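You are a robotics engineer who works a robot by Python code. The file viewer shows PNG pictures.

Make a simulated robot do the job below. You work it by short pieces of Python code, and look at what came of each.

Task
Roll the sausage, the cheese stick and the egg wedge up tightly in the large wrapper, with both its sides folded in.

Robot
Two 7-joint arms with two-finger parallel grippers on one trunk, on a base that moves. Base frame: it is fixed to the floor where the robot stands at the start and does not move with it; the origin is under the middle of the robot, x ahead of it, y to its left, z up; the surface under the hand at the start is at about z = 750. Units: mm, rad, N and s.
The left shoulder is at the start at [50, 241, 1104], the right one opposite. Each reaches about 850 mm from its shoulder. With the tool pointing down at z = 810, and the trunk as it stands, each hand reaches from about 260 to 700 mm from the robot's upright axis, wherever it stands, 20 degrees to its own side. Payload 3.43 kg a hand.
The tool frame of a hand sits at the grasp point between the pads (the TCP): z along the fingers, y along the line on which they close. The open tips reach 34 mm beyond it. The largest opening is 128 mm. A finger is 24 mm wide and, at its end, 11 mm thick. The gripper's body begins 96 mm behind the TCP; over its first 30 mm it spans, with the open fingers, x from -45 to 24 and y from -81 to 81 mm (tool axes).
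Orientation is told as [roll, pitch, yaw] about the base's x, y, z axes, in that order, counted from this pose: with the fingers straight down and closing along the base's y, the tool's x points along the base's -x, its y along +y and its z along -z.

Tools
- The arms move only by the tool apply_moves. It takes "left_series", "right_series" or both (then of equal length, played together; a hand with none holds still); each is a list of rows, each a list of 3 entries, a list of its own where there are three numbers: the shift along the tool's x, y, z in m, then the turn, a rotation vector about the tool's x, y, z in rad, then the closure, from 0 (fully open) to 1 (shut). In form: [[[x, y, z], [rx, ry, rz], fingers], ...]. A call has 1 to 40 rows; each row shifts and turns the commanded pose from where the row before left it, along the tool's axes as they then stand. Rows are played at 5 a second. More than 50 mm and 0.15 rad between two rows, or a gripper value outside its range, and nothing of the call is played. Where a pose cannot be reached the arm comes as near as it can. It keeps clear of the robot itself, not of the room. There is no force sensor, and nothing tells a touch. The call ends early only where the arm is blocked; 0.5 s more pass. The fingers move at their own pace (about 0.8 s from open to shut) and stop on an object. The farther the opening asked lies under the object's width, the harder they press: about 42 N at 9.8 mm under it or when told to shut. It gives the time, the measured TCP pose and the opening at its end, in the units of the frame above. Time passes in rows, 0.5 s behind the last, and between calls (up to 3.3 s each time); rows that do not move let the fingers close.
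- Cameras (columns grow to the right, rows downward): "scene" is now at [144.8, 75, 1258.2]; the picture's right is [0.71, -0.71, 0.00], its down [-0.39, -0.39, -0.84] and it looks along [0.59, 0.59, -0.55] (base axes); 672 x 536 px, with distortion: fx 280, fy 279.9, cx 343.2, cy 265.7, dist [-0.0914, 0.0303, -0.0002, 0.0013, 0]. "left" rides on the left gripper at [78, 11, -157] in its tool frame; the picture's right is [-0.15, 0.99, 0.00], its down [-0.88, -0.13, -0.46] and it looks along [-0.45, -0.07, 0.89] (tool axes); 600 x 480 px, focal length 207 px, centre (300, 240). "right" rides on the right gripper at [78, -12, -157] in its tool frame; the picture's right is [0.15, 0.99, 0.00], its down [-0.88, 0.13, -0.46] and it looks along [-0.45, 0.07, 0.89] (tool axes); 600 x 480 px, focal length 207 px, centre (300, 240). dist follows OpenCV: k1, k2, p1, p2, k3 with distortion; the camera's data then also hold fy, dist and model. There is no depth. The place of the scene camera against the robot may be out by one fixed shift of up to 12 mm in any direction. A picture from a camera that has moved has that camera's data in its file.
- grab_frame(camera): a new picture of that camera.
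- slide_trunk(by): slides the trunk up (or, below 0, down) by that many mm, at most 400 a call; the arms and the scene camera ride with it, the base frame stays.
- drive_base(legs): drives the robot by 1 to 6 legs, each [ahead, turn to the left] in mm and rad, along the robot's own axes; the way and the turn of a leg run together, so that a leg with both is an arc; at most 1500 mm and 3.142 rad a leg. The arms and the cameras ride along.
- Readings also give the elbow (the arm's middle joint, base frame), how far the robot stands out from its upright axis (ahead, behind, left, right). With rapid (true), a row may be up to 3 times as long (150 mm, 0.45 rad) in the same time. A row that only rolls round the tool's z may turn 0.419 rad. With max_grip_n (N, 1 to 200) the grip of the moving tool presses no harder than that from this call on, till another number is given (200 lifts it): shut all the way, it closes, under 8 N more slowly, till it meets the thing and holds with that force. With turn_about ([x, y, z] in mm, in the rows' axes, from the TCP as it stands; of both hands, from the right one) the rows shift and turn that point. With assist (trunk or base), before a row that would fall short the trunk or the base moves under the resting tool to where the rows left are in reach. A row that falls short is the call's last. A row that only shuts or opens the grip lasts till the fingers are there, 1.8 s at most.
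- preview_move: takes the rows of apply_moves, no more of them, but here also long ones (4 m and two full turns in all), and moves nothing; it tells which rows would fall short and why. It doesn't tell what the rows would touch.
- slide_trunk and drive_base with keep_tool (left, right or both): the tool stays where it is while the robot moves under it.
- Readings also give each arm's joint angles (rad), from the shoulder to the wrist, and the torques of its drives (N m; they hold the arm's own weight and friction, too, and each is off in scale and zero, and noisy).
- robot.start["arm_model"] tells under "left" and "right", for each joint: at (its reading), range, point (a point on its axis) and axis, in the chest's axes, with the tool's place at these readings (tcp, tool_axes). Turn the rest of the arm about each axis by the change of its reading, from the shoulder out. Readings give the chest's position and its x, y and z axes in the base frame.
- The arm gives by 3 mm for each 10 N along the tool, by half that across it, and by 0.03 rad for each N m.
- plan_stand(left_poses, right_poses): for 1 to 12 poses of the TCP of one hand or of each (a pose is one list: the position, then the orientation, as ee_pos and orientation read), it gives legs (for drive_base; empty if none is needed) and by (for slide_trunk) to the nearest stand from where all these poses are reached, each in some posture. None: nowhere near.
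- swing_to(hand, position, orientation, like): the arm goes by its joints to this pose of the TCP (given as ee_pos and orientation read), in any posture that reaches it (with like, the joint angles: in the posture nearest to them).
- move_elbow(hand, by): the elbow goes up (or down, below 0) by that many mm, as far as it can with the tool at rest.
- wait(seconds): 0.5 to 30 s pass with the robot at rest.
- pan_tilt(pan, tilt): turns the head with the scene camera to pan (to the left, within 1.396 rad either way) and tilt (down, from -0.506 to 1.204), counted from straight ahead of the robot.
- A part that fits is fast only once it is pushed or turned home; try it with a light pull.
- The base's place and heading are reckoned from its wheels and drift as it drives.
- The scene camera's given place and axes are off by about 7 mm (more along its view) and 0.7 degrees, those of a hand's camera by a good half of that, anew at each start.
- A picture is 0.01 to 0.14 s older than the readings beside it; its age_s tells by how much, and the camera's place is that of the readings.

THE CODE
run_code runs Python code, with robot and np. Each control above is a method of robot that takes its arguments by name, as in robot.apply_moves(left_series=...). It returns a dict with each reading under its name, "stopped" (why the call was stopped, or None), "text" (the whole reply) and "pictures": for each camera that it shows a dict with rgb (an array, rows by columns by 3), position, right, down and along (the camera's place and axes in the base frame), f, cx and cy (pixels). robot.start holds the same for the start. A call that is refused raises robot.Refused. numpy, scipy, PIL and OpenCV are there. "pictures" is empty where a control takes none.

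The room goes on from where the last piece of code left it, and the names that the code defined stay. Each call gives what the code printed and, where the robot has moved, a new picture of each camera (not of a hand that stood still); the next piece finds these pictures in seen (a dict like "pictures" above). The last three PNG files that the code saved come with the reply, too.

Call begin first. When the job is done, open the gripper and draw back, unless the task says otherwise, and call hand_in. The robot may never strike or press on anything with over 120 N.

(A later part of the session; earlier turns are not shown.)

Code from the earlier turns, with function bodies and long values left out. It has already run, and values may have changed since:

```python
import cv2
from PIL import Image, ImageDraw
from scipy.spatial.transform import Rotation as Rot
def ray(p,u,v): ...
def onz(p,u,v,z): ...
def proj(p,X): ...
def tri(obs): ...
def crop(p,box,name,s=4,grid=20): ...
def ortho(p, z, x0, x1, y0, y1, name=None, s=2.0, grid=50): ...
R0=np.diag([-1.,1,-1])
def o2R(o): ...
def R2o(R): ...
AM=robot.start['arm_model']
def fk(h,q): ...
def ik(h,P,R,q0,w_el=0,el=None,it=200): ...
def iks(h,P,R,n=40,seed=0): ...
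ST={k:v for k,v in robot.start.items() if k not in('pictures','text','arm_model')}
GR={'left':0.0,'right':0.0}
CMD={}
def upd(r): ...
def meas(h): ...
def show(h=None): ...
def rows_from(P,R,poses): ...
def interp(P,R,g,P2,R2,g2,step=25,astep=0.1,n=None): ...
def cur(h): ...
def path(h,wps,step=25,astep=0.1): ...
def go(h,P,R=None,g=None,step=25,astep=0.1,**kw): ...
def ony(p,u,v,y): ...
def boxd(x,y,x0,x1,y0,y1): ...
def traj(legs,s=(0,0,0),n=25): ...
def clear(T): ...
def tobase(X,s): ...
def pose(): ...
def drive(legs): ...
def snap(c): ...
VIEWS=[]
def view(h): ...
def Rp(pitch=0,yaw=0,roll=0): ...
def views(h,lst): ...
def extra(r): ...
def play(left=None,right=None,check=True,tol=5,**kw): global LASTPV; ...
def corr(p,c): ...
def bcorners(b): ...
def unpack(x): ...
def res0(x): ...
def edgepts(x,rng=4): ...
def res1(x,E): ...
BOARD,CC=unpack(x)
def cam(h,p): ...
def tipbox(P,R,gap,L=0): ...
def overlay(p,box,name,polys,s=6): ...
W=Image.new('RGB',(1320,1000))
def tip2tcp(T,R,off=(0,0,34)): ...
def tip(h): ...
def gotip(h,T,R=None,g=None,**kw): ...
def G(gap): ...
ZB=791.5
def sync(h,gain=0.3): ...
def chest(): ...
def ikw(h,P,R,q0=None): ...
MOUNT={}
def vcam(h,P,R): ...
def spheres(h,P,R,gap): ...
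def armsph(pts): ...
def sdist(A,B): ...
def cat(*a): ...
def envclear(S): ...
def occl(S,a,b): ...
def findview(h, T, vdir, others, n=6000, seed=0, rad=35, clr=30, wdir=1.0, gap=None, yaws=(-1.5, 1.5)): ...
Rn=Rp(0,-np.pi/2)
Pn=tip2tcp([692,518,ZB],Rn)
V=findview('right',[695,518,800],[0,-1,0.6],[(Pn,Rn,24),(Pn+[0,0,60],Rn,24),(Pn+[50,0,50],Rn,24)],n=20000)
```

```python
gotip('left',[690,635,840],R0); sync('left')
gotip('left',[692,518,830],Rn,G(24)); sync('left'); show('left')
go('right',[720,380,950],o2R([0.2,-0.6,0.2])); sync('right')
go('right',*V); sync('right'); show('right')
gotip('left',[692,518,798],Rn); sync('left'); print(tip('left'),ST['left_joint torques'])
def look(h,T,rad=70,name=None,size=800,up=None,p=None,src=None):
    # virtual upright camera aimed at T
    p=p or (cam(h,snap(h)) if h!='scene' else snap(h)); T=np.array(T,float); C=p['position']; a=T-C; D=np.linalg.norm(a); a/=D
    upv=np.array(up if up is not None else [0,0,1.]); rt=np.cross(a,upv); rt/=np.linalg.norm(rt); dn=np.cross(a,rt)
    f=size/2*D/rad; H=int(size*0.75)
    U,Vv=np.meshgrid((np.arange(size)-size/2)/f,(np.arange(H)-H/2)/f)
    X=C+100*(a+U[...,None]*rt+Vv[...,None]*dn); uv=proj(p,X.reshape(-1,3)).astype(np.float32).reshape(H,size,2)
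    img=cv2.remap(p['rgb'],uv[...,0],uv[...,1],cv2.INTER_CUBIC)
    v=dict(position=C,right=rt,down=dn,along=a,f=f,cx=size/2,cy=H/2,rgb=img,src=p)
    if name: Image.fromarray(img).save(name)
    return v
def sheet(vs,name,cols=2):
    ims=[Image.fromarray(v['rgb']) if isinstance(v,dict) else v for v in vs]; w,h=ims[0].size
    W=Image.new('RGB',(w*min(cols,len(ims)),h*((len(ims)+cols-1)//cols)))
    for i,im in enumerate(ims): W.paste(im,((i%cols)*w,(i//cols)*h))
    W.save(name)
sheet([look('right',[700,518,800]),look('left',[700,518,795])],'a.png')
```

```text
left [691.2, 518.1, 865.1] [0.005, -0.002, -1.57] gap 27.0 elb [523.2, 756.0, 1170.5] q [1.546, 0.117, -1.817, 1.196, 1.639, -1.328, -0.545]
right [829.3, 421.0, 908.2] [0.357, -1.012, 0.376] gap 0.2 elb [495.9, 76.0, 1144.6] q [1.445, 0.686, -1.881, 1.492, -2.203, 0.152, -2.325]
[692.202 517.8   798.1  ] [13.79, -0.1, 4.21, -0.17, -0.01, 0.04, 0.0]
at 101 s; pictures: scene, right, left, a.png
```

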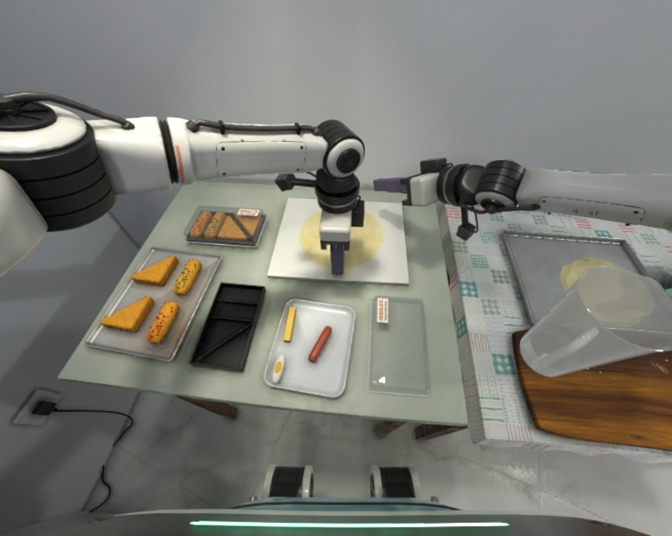

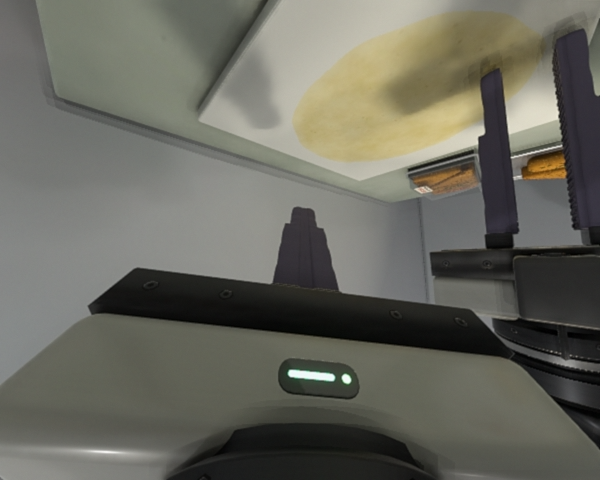

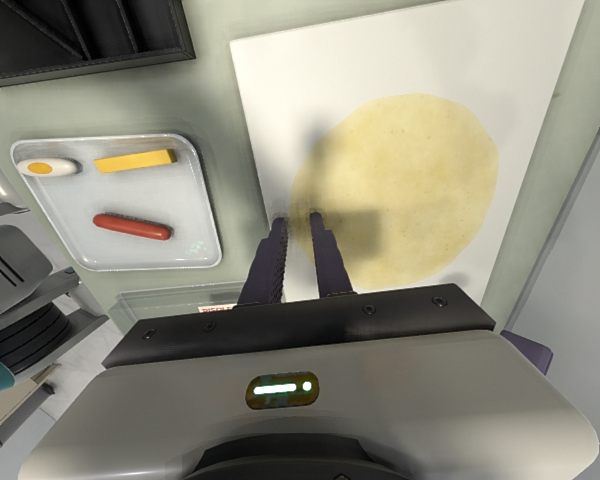

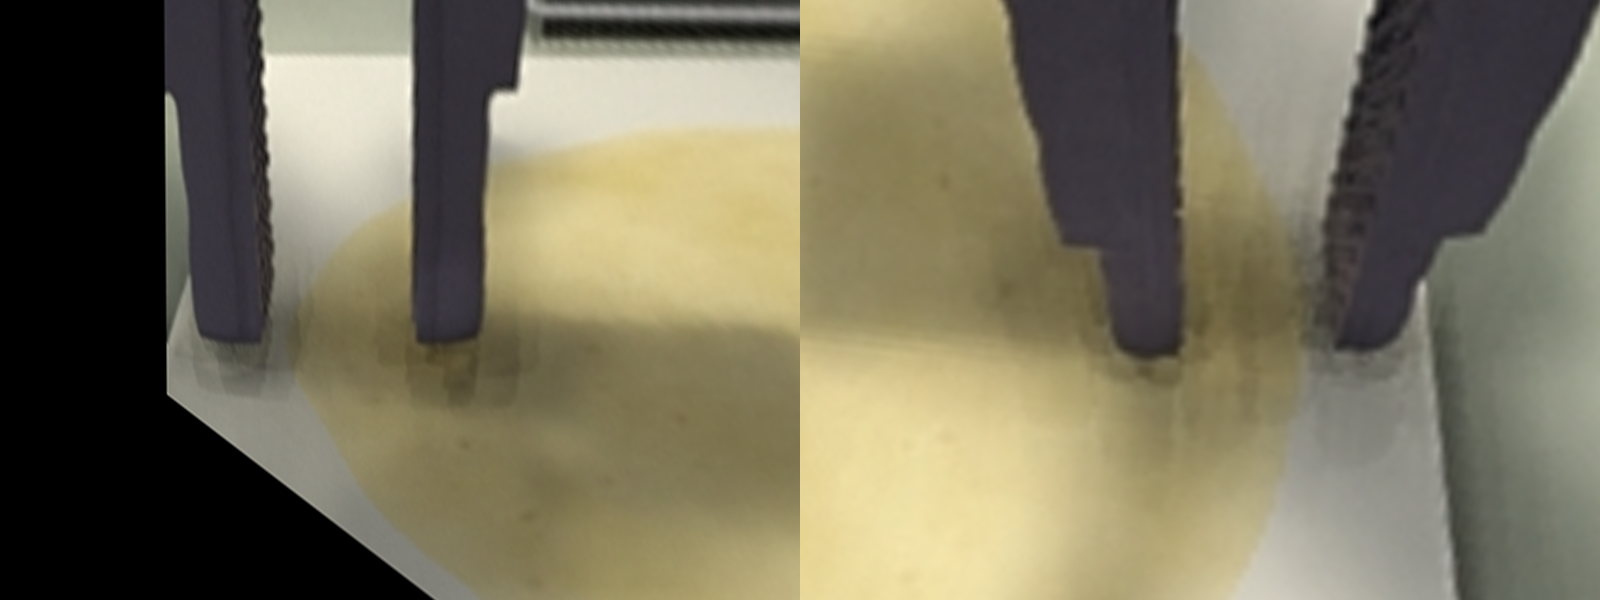

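```python
def tq(h): return np.array(ST[h+'_joint torques'])
def jac(h):
    c,Rc=chest(); p,_,pts,axs=fk(h,ST[h+'_joint angles']); p=Rc.T@(tip(h)-c)
    return (np.cross(axs,p-pts)@Rc.T)/1000  # 7x3
def fz(h,t0):
    J=jac(h)[:,2]; return float(-(J@(tq(h)-t0))/(J@J))
t0=tq('left')
for z in (795,793.5,792.5,791.5,790.5,789.5):
    gotip('left',[692,518,z],Rn,check=False); print(z,tip('left'),round(fz('left',t0),1))
vs=[look('right',[700,518,800],50)]
for gp in (16,10):
    go('left',None,None,G(gp),max_grip_n=20,check=False); print(gp,ST['left_finger_gap'],tip('left'),round(fz('left',t0),1))
    vs.append(look('right',[700,518,800],50))
vs.append(look('left',[700,518,795],50))
sheet(vs,'a.png')
```

```text
795 [691.77  518.532 796.7  ] 0.4
793.5 [693.27  517.832 793.8  ] 0.6
792.5 [693.27  517.832 793.3  ] 1.4
791.5 [692.238 517.632 793.201] 4.2
790.5 [692.372 517.533 793.201] 5.8
789.5 [692.472 517.433 793.101] 7.3
16 16.1 [693.372 517.797 793.701] 7.6
10 8.2 [693.539 517.799 793.701] 7.7
at 105 s; pictures: scene, left, a.png
```

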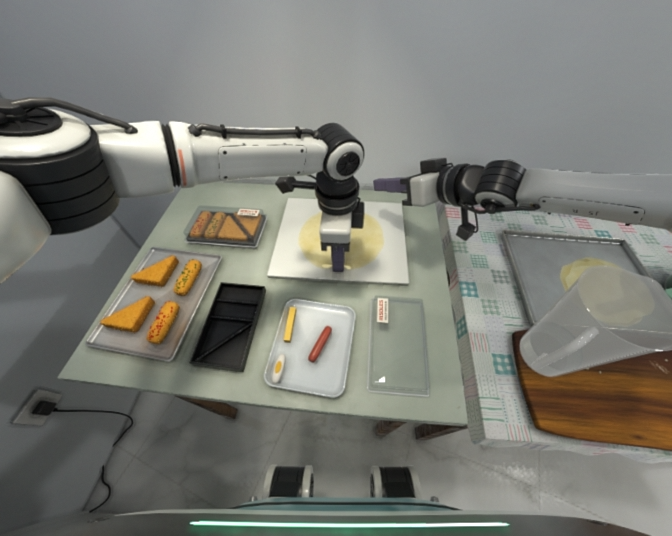

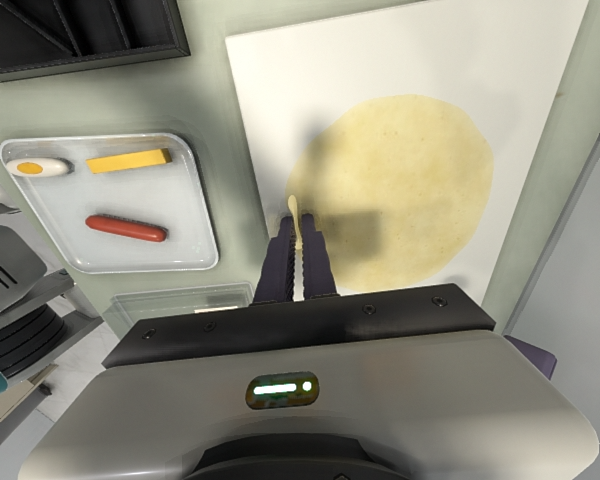

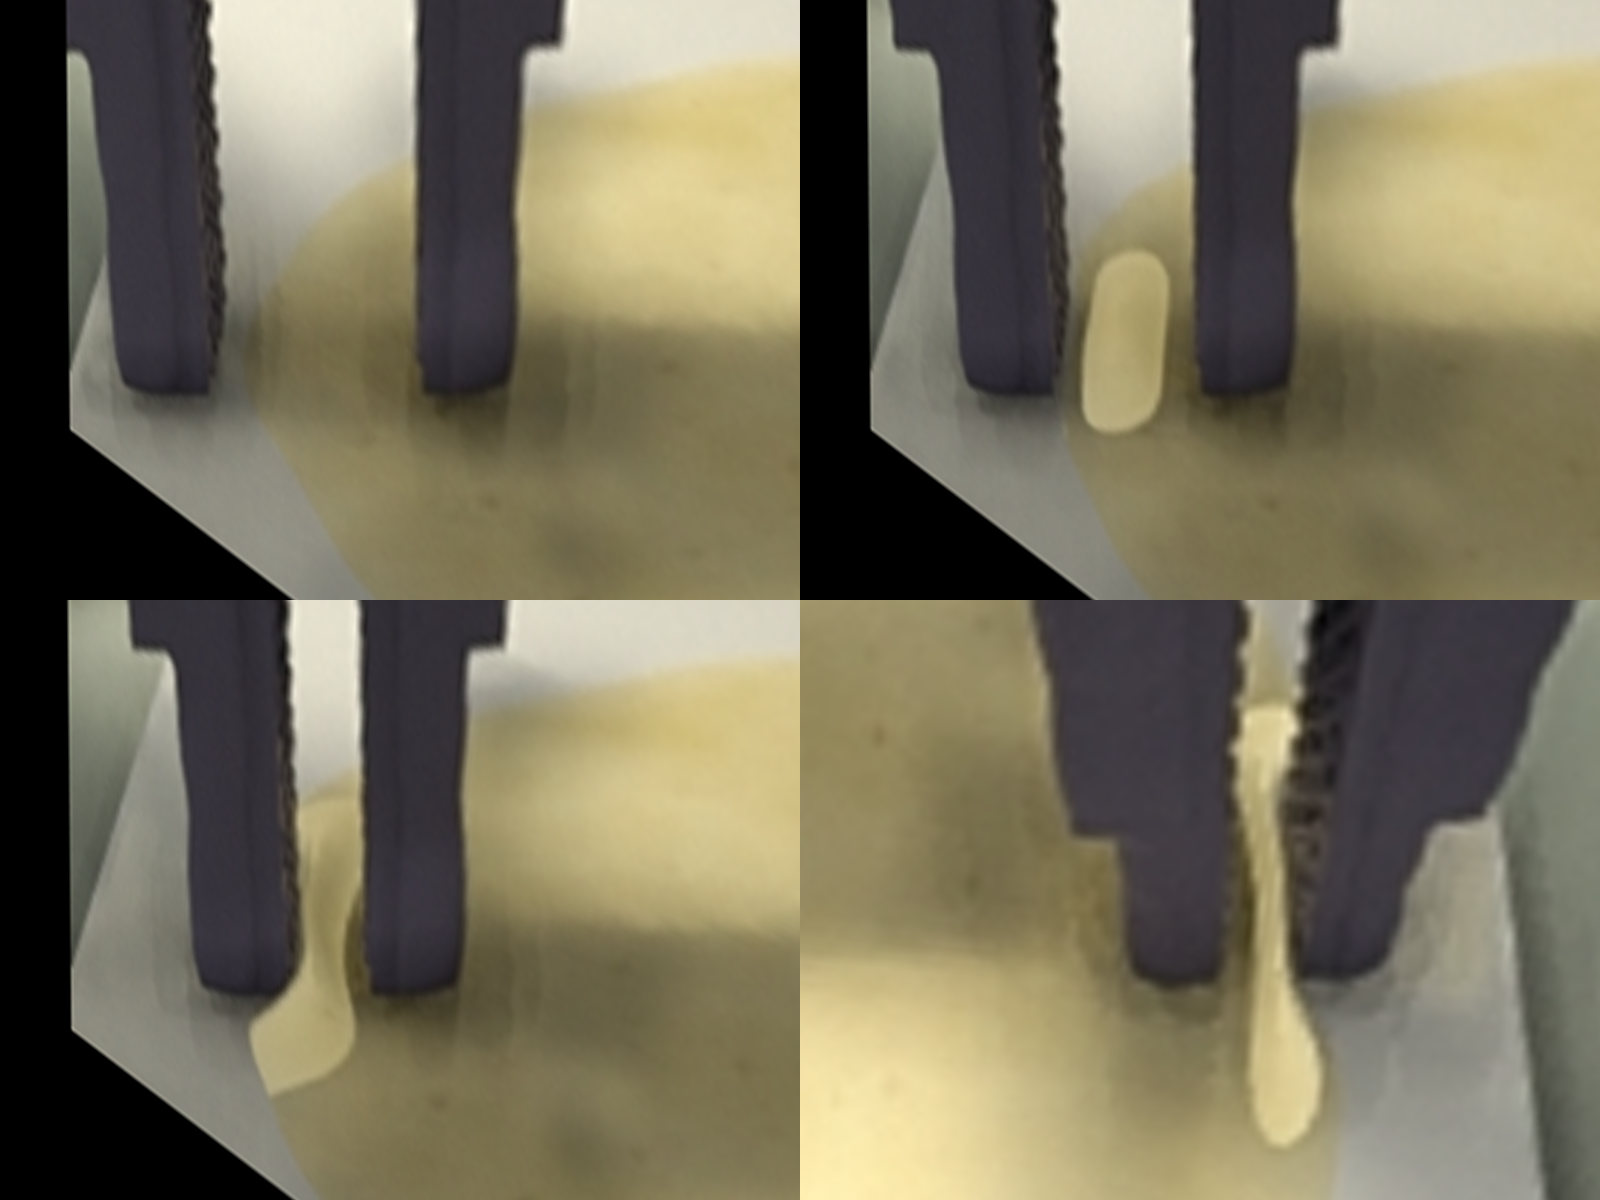

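```python
go('left',None,None,1.0,max_grip_n=10,check=False); print(ST['left_finger_gap'],tip('left'),round(fz('left',t0),1))
vs=[look('right',[700,518,800],50)]
gotip('left',[692,518,802],Rn,step=5); print(ST['left_finger_gap'],tip('left'),round(fz('left',t0),1))
vs.append(look('right',[700,518,800],50))
gotip('left',[698,518,822],Rn,step=7); print(ST['left_finger_gap'],tip('left'),round(fz('left',t0),1))
vs.append(look('right',[720,518,805],80))
vs.append(look('left',[720,518,805],80))
sheet(vs,'a.png')
```

```text
2.6 [692.972 517.796 793.702] 7.4
2.7 [693.068 516.93  803.5  ] 0.2
2.7 [697.468 518.93  821.   ] -0.1
at 108 s; pictures: scene, left, a.png
```

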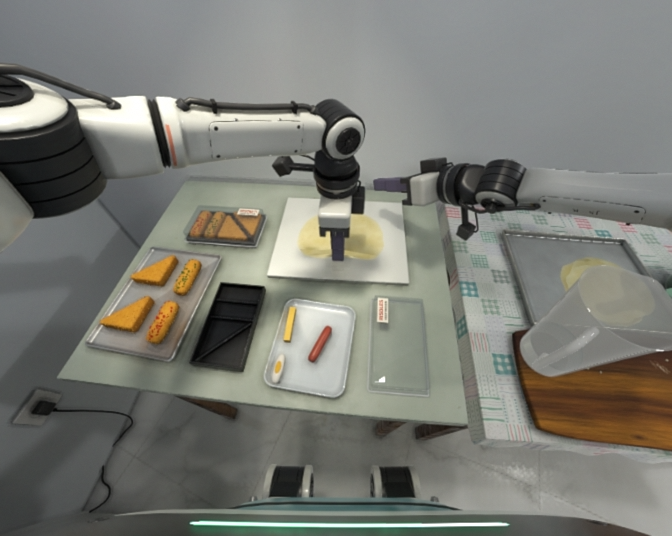

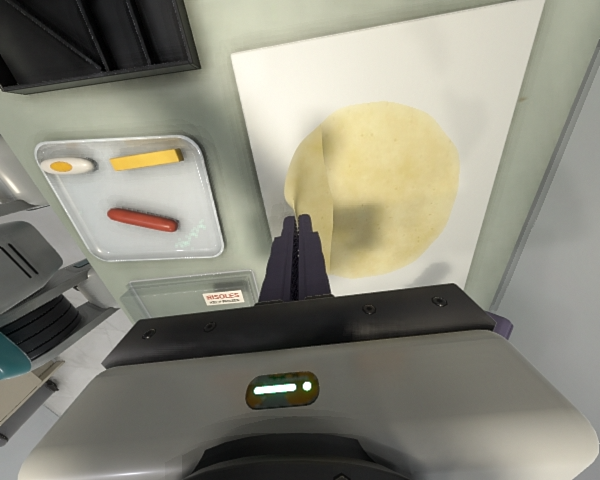

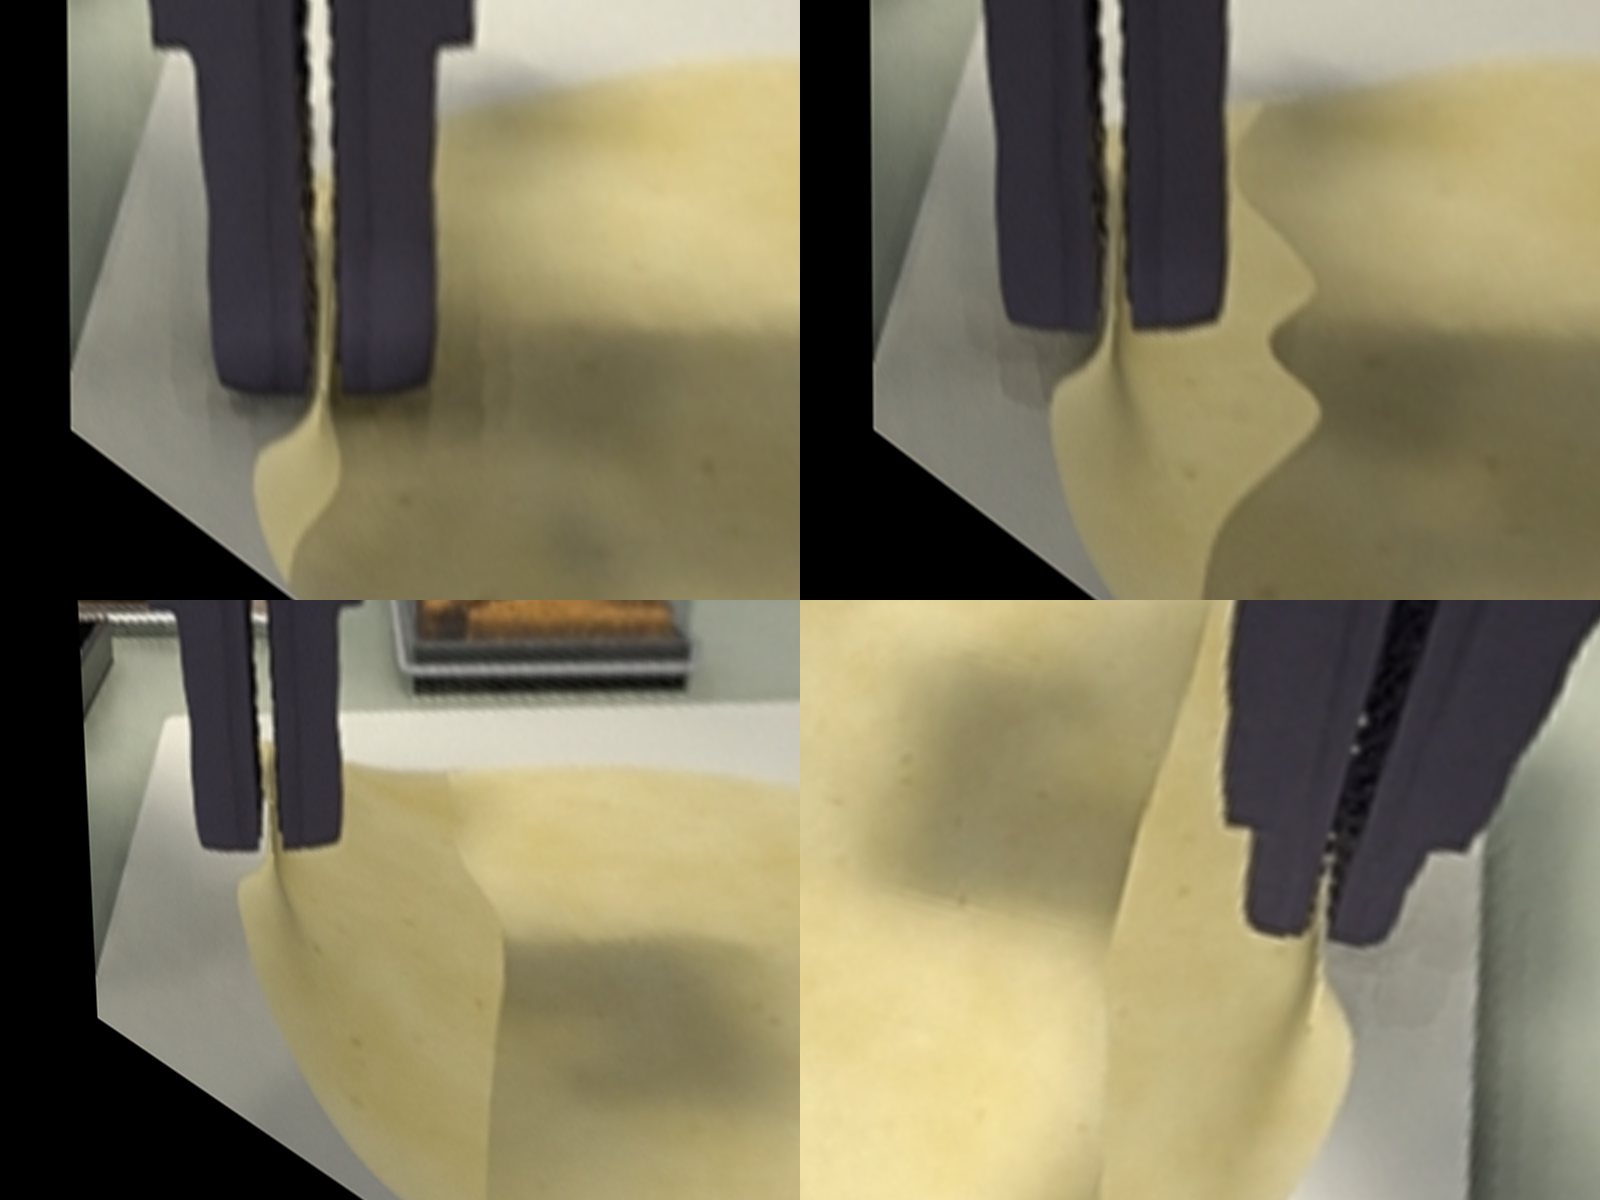

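```python
def Ry(a): return Rot.from_rotvec([0,a,0]).as_matrix()
def Rx(a): return Rot.from_rotvec([a,0,0]).as_matrix()
def Rz(a): return Rot.from_rotvec([0,0,a]).as_matrix()
def tpath(h,wps,step=10,astep=0.08):
    # waypoints of the fingertip centre (T,R,g); interpolates the tip, not the TCP
    P,R=cur(h); T=P+R@np.array([0,0,34.]); g=GR[h]; out=[]
    for w in wps:
        T2=np.array(w[0],float) if w[0] is not None else T
        R2=w[1] if len(w)>1 and w[1] is not None else R
        g2=w[2] if len(w)>2 and w[2] is not None else g
        out+=[(tip2tcp(a,b),b,c) for a,b,c in interp(T,R,g,T2,R2,g2,step,astep)]; T,R,g=T2,R2,g2
    return out
def tgo(h,*wps,step=10,astep=0.08,**kw): return play(**{h:tpath(h,wps,step,astep)},**kw)
tgo('left',([715,518,838],Rn),([740,518,842],Ry(-0.1)@Rn))
vs=[look('right',[750,518,810],80)]
tgo('left',([765,518,832],Ry(-0.2)@Rn),([780,518,818],Ry(-0.25)@Rn))
vs+=[look('right',[750,518,810],80),look('left',[750,518,810],100),look('scene',[750,518,810],130)]
sheet(vs,'a.png'); show('left')
```

```text
left [770.4, 517.2, 851.4] [0.25, -0.005, -1.573] gap 2.7 elb [524.1, 736.8, 1161.9] q [1.517, 0.054, -1.862, 1.035, 1.461, -1.143, -0.574]
at 111 s; pictures: scene, left, a.png
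```

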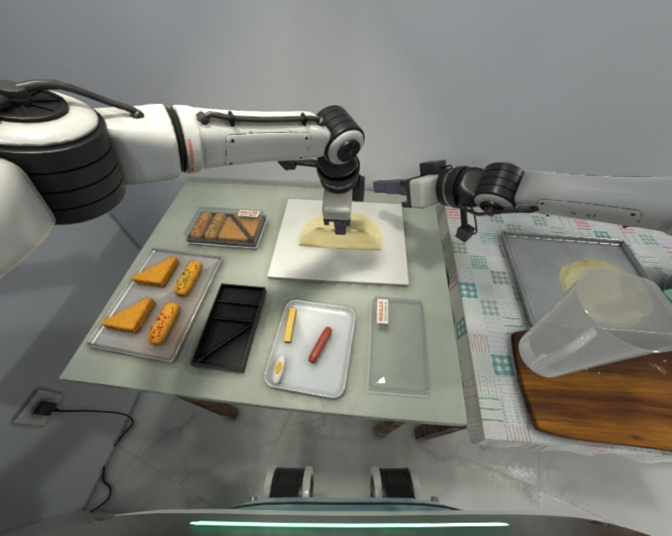

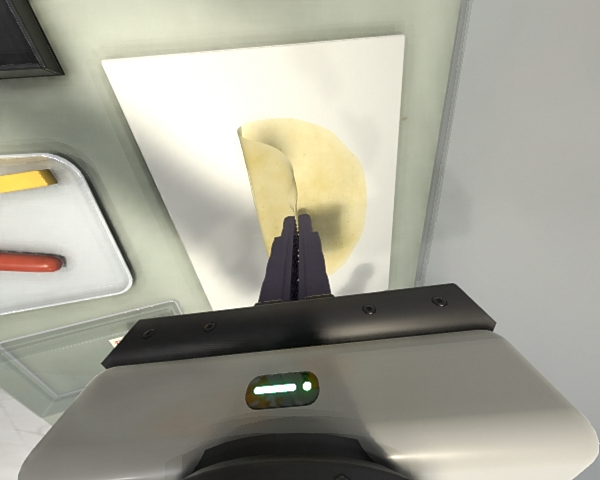

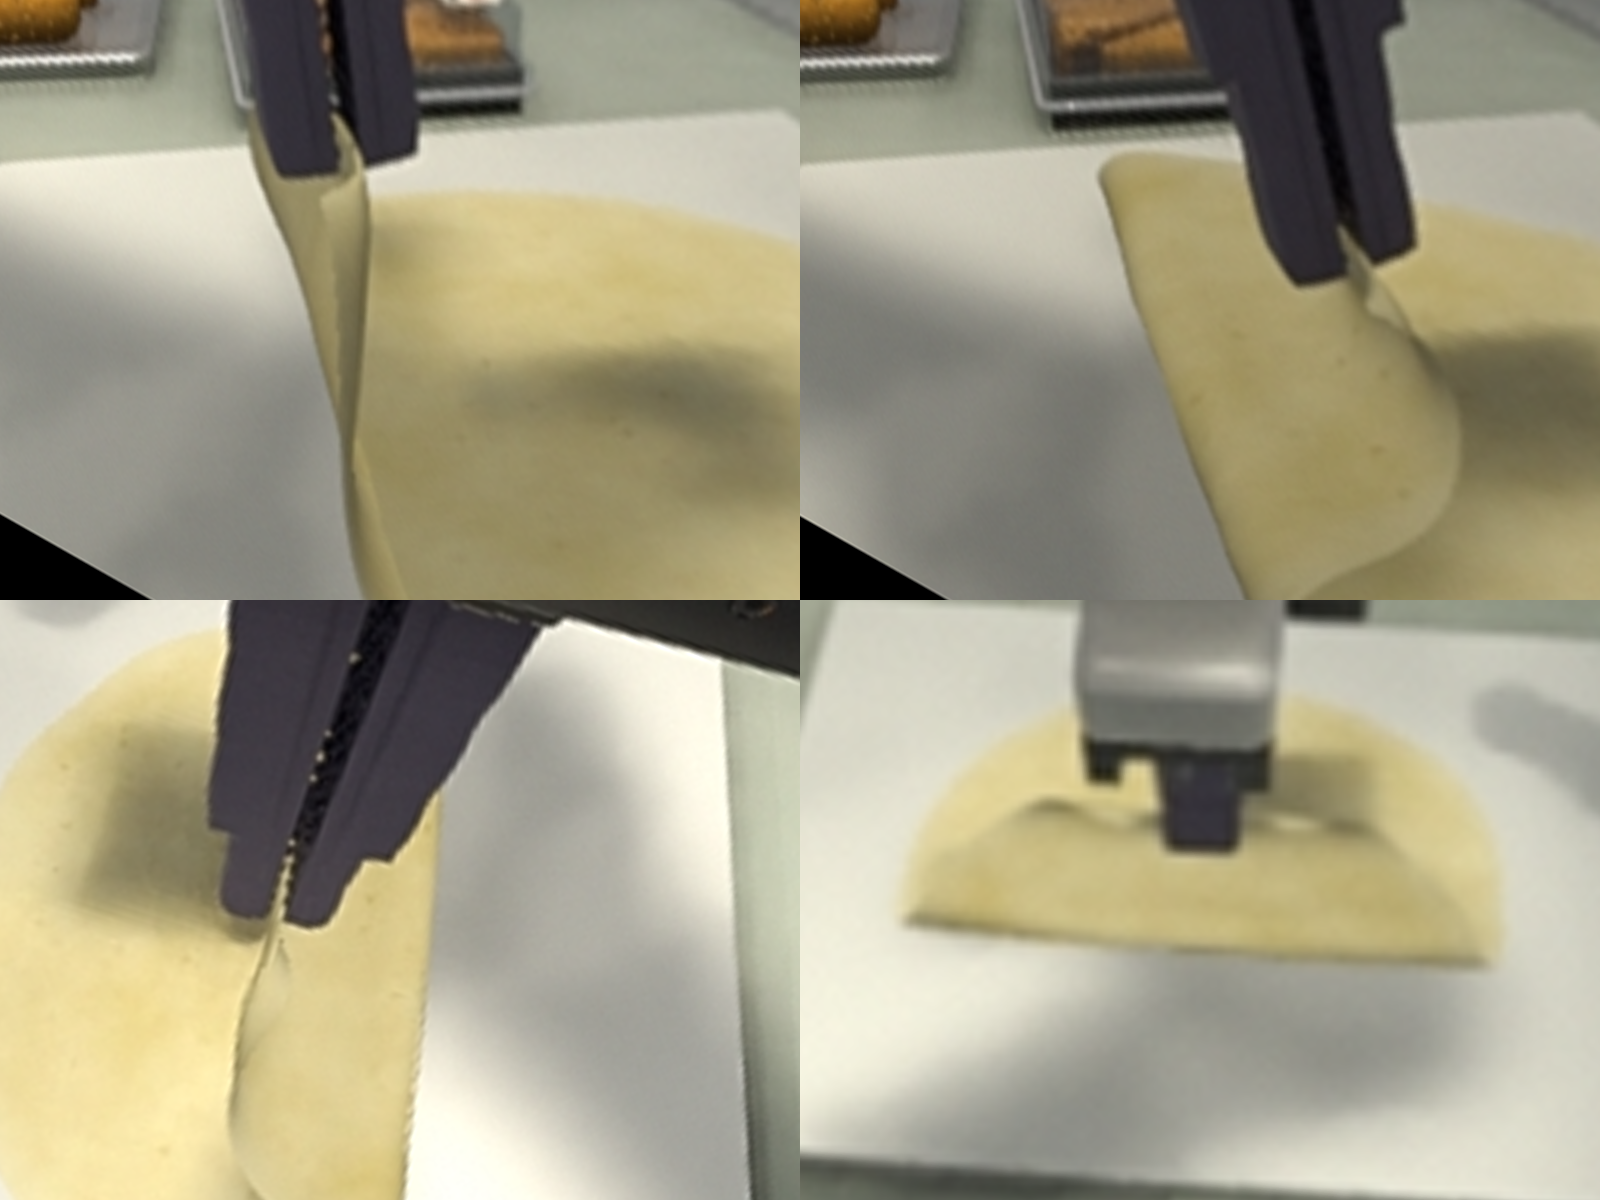

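```python
tgo('left',([765,518,832],Ry(-0.2)@Rn),([740,518,842],Ry(-0.1)@Rn),([715,518,832],Rn),([700,518,812],Rn),([684,518,800],Rn),([683,518,797],Rn),step=8)
vs=[look('right',[710,518,800],70)]
go('left',None,None,G(36),check=False)
vs+=[look('right',[710,518,800],70)]
tgo('left',([683,518,840],Rn)); sync('left')
vs+=[look('right',[710,518,800],70),look('left',[710,518,795],70)]
sheet(vs,'a.png')
ortho(vs[-1]['src'],792,640,920,360,680,'b.png',s=3,grid=20)
```

```text
at 117 s; pictures: scene, left, a.png, b.png
```

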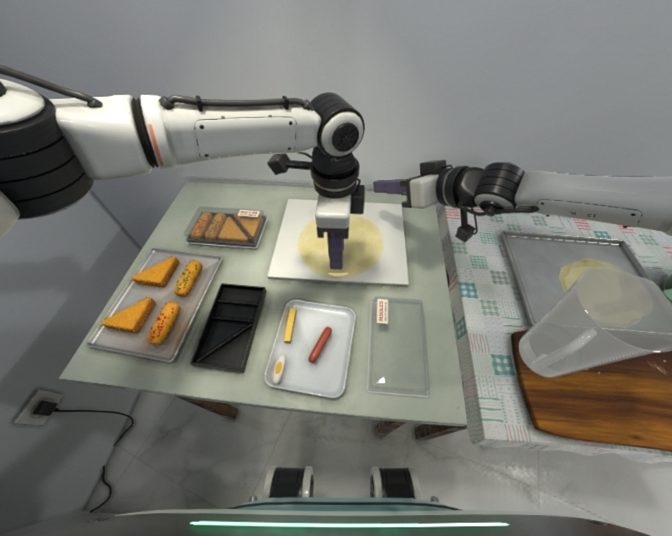

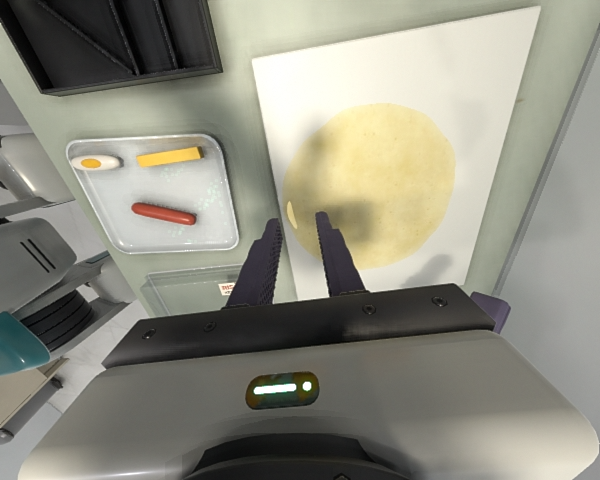

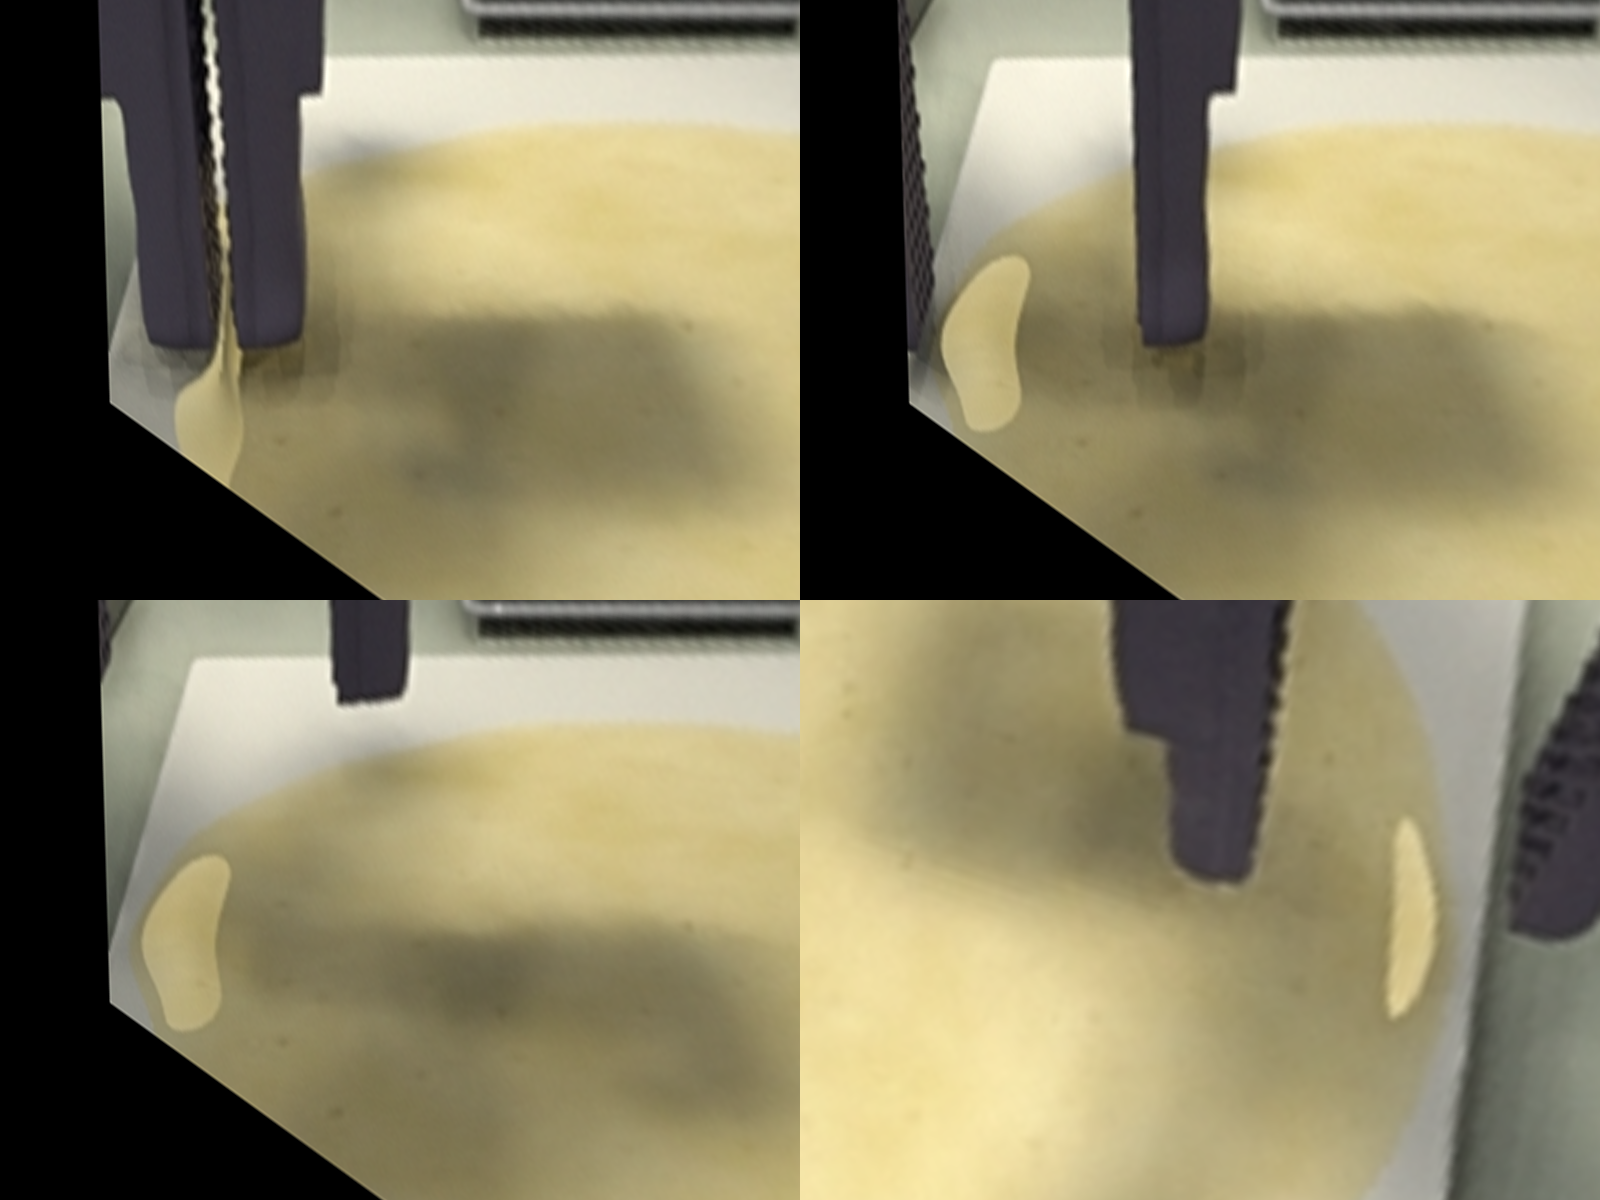

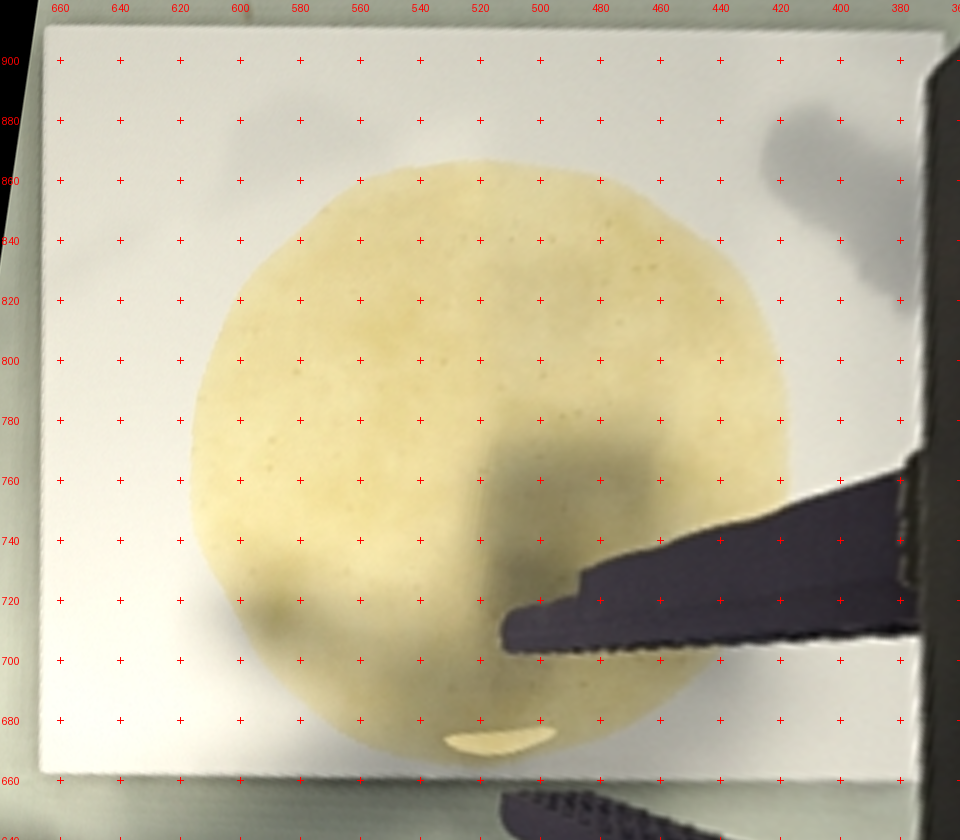

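```python
tgo('left',([650,560,880],Rn,G(60)),step=25); sync('left')
tgo('left',([570,560,835],Rp(0,-0.3),G(100)),step=25,astep=0.14); sync('left')
A=view('left'); A=cam('left',A)
tgo('left',([600,600,835],Rp(-0.5,0),G(100)),step=25,astep=0.14); sync('left')
B=cam('left',view('left'))
tgo('left',([540,520,830],Rp(-0.45,-1.3),G(100)),step=25,astep=0.14); sync('left'); show('left')
C=cam('left',view('left'))
sheet([look('left',[500,590,790],70,p=A),look('left',[500,590,790],70,p=B),look('left',[500,590,790],70,p=C),look('left',[550,570,790],70,p=C)],'a.png')
```

```text
left [536.9, 532.3, 860.4] [0.003, -0.455, -1.302] gap 99.5 elb [467.5, 892.6, 1218.9] q [1.765, 0.586, -2.161, 2.152, 1.288, -0.639, 0.298]
at 125 s; pictures: scene, left, a.png
```

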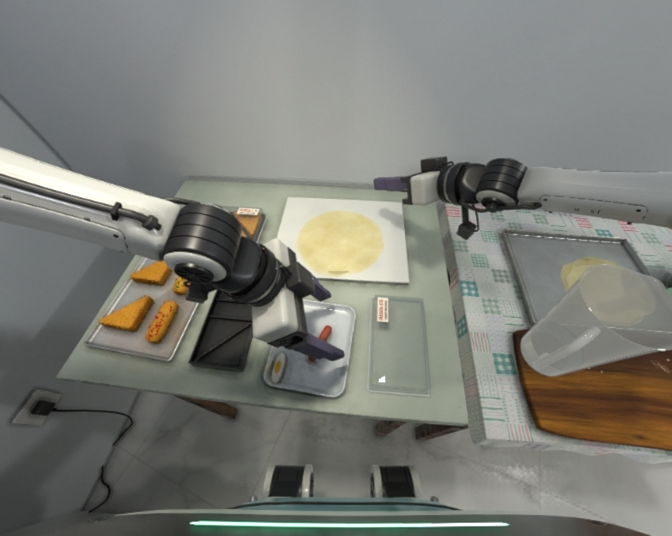

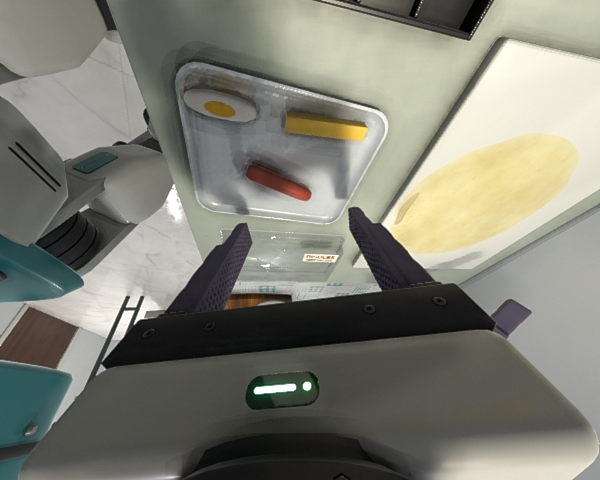

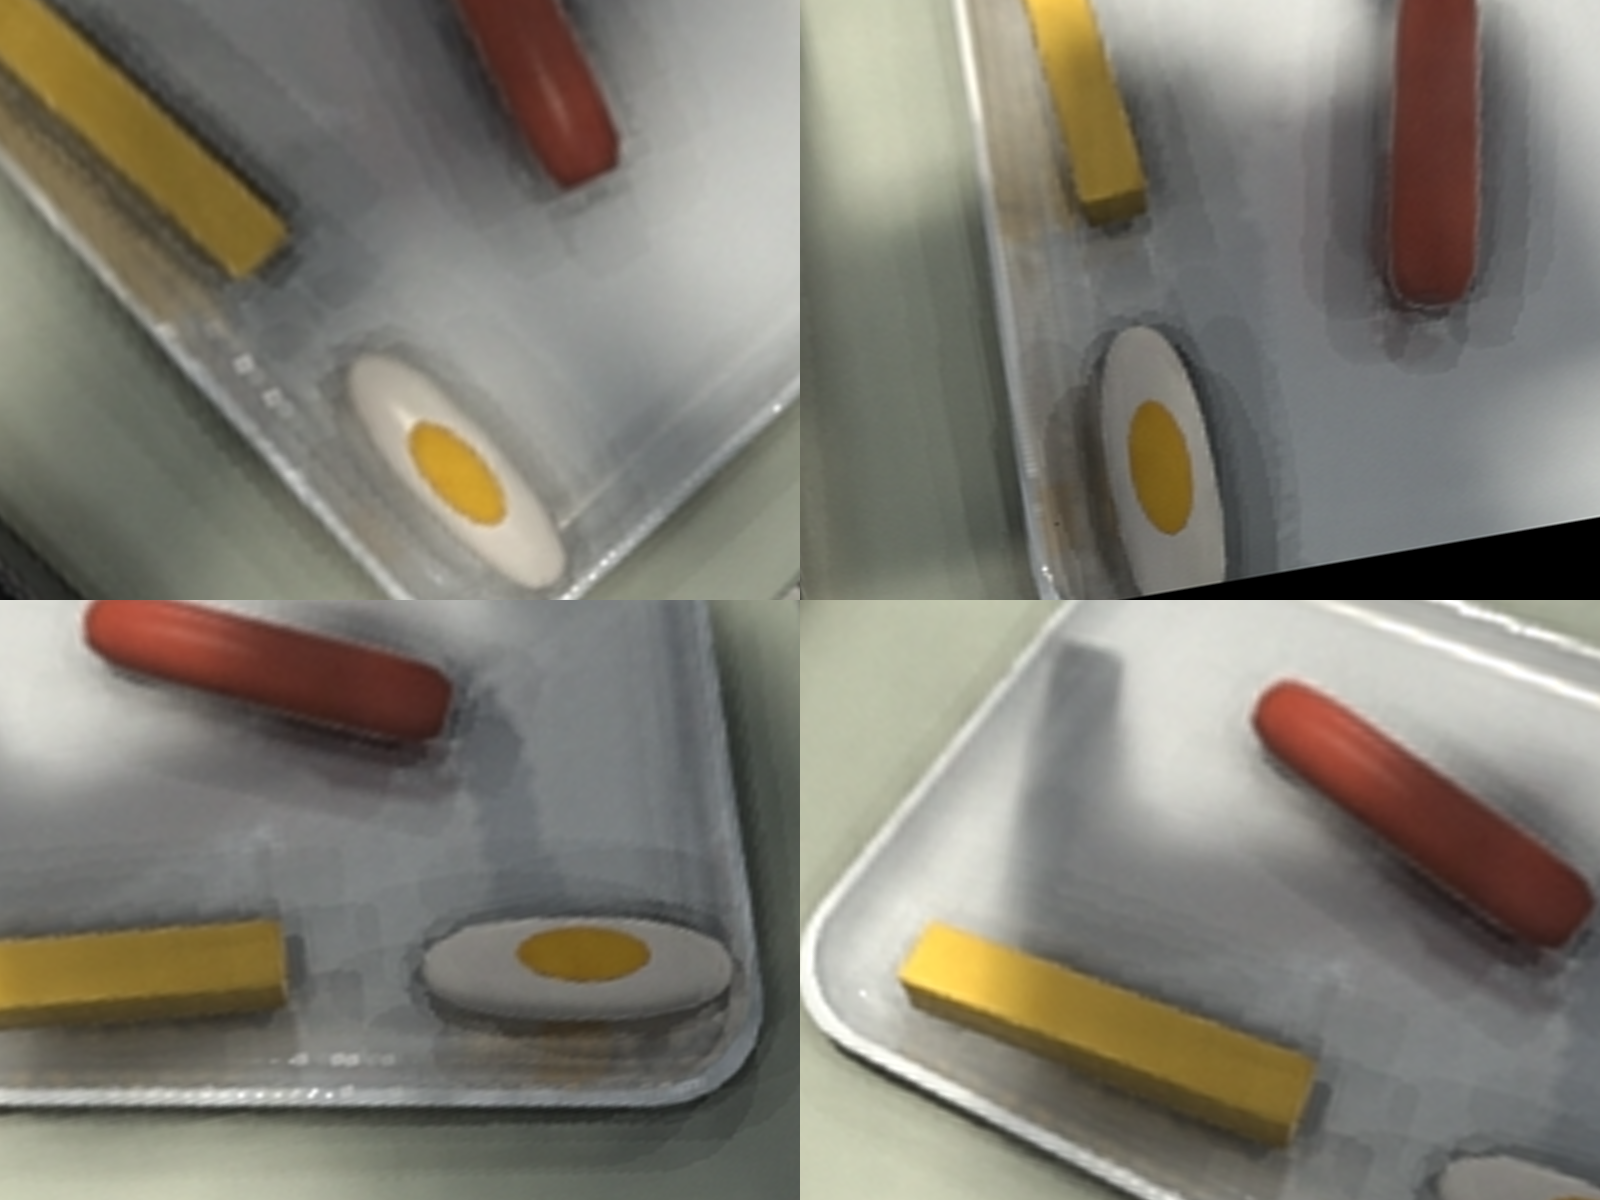

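```python
vA,vB,vC,vC2=look('left',[500,590,790],70,p=A),look('left',[500,590,790],70,p=B),look('left',[500,590,790],70,p=C),look('left',[550,570,790],70,p=C)
print('cheese near top +y',tri([(vA,240,277),(vB,283,203),(vC,286,383)]))
print('cheese near top -y',tri([(vA,290,238),(vB,344,190),(vC,281,322)]))
print('cheese near bot +y',tri([(vB,291,224),(vC,285,407)]))
print('yolk',tri([(vA,457,473),(vB,361,467),(vC,584,354)]))
print('egg far tip',tri([(vA,358,358),(vB,338,326),(vC,423,366)]))
print('egg near tip',tri([(vA,556,583),(vC,736,367)]))
print('sausage near',tri([(vA,592,170),(vB,632,298),(vC,447,110)]))
W=Image.new('RGB',(1500,1500))
for i,(p,z) in enumerate([(A,790),(B,790),(C,790),(A,795),(B,795),(C,795)]):
    W.paste(ortho(p,z,425,615,510,635,s=4,grid=20),((i%3)*500,(i//3)*760))
W.save('a.png')
```

```text
cheese near top +y (array([521.727, 605.224, 794.951]), [1.3, 0.4, 1.3])
cheese near top -y (array([520.848, 594.368, 795.21 ]), [0.4, 0.5, 0.3])
cheese near bot +y (array([522.1  , 604.826, 783.826]), [0.8, 0.8])
yolk (array([472.154, 605.555, 796.585]), [1.0, 0.5, 1.1])
egg far tip (array([498.177, 602.317, 790.175]), [0.6, 0.7, 1.0])
egg near tip (array([446.41 , 608.985, 792.712]), [1.1, 1.1])
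sausage near (array([488.527, 550.839, 789.76 ]), [1.5, 0.2, 1.4])
at 125 s; pictures: a.png
```

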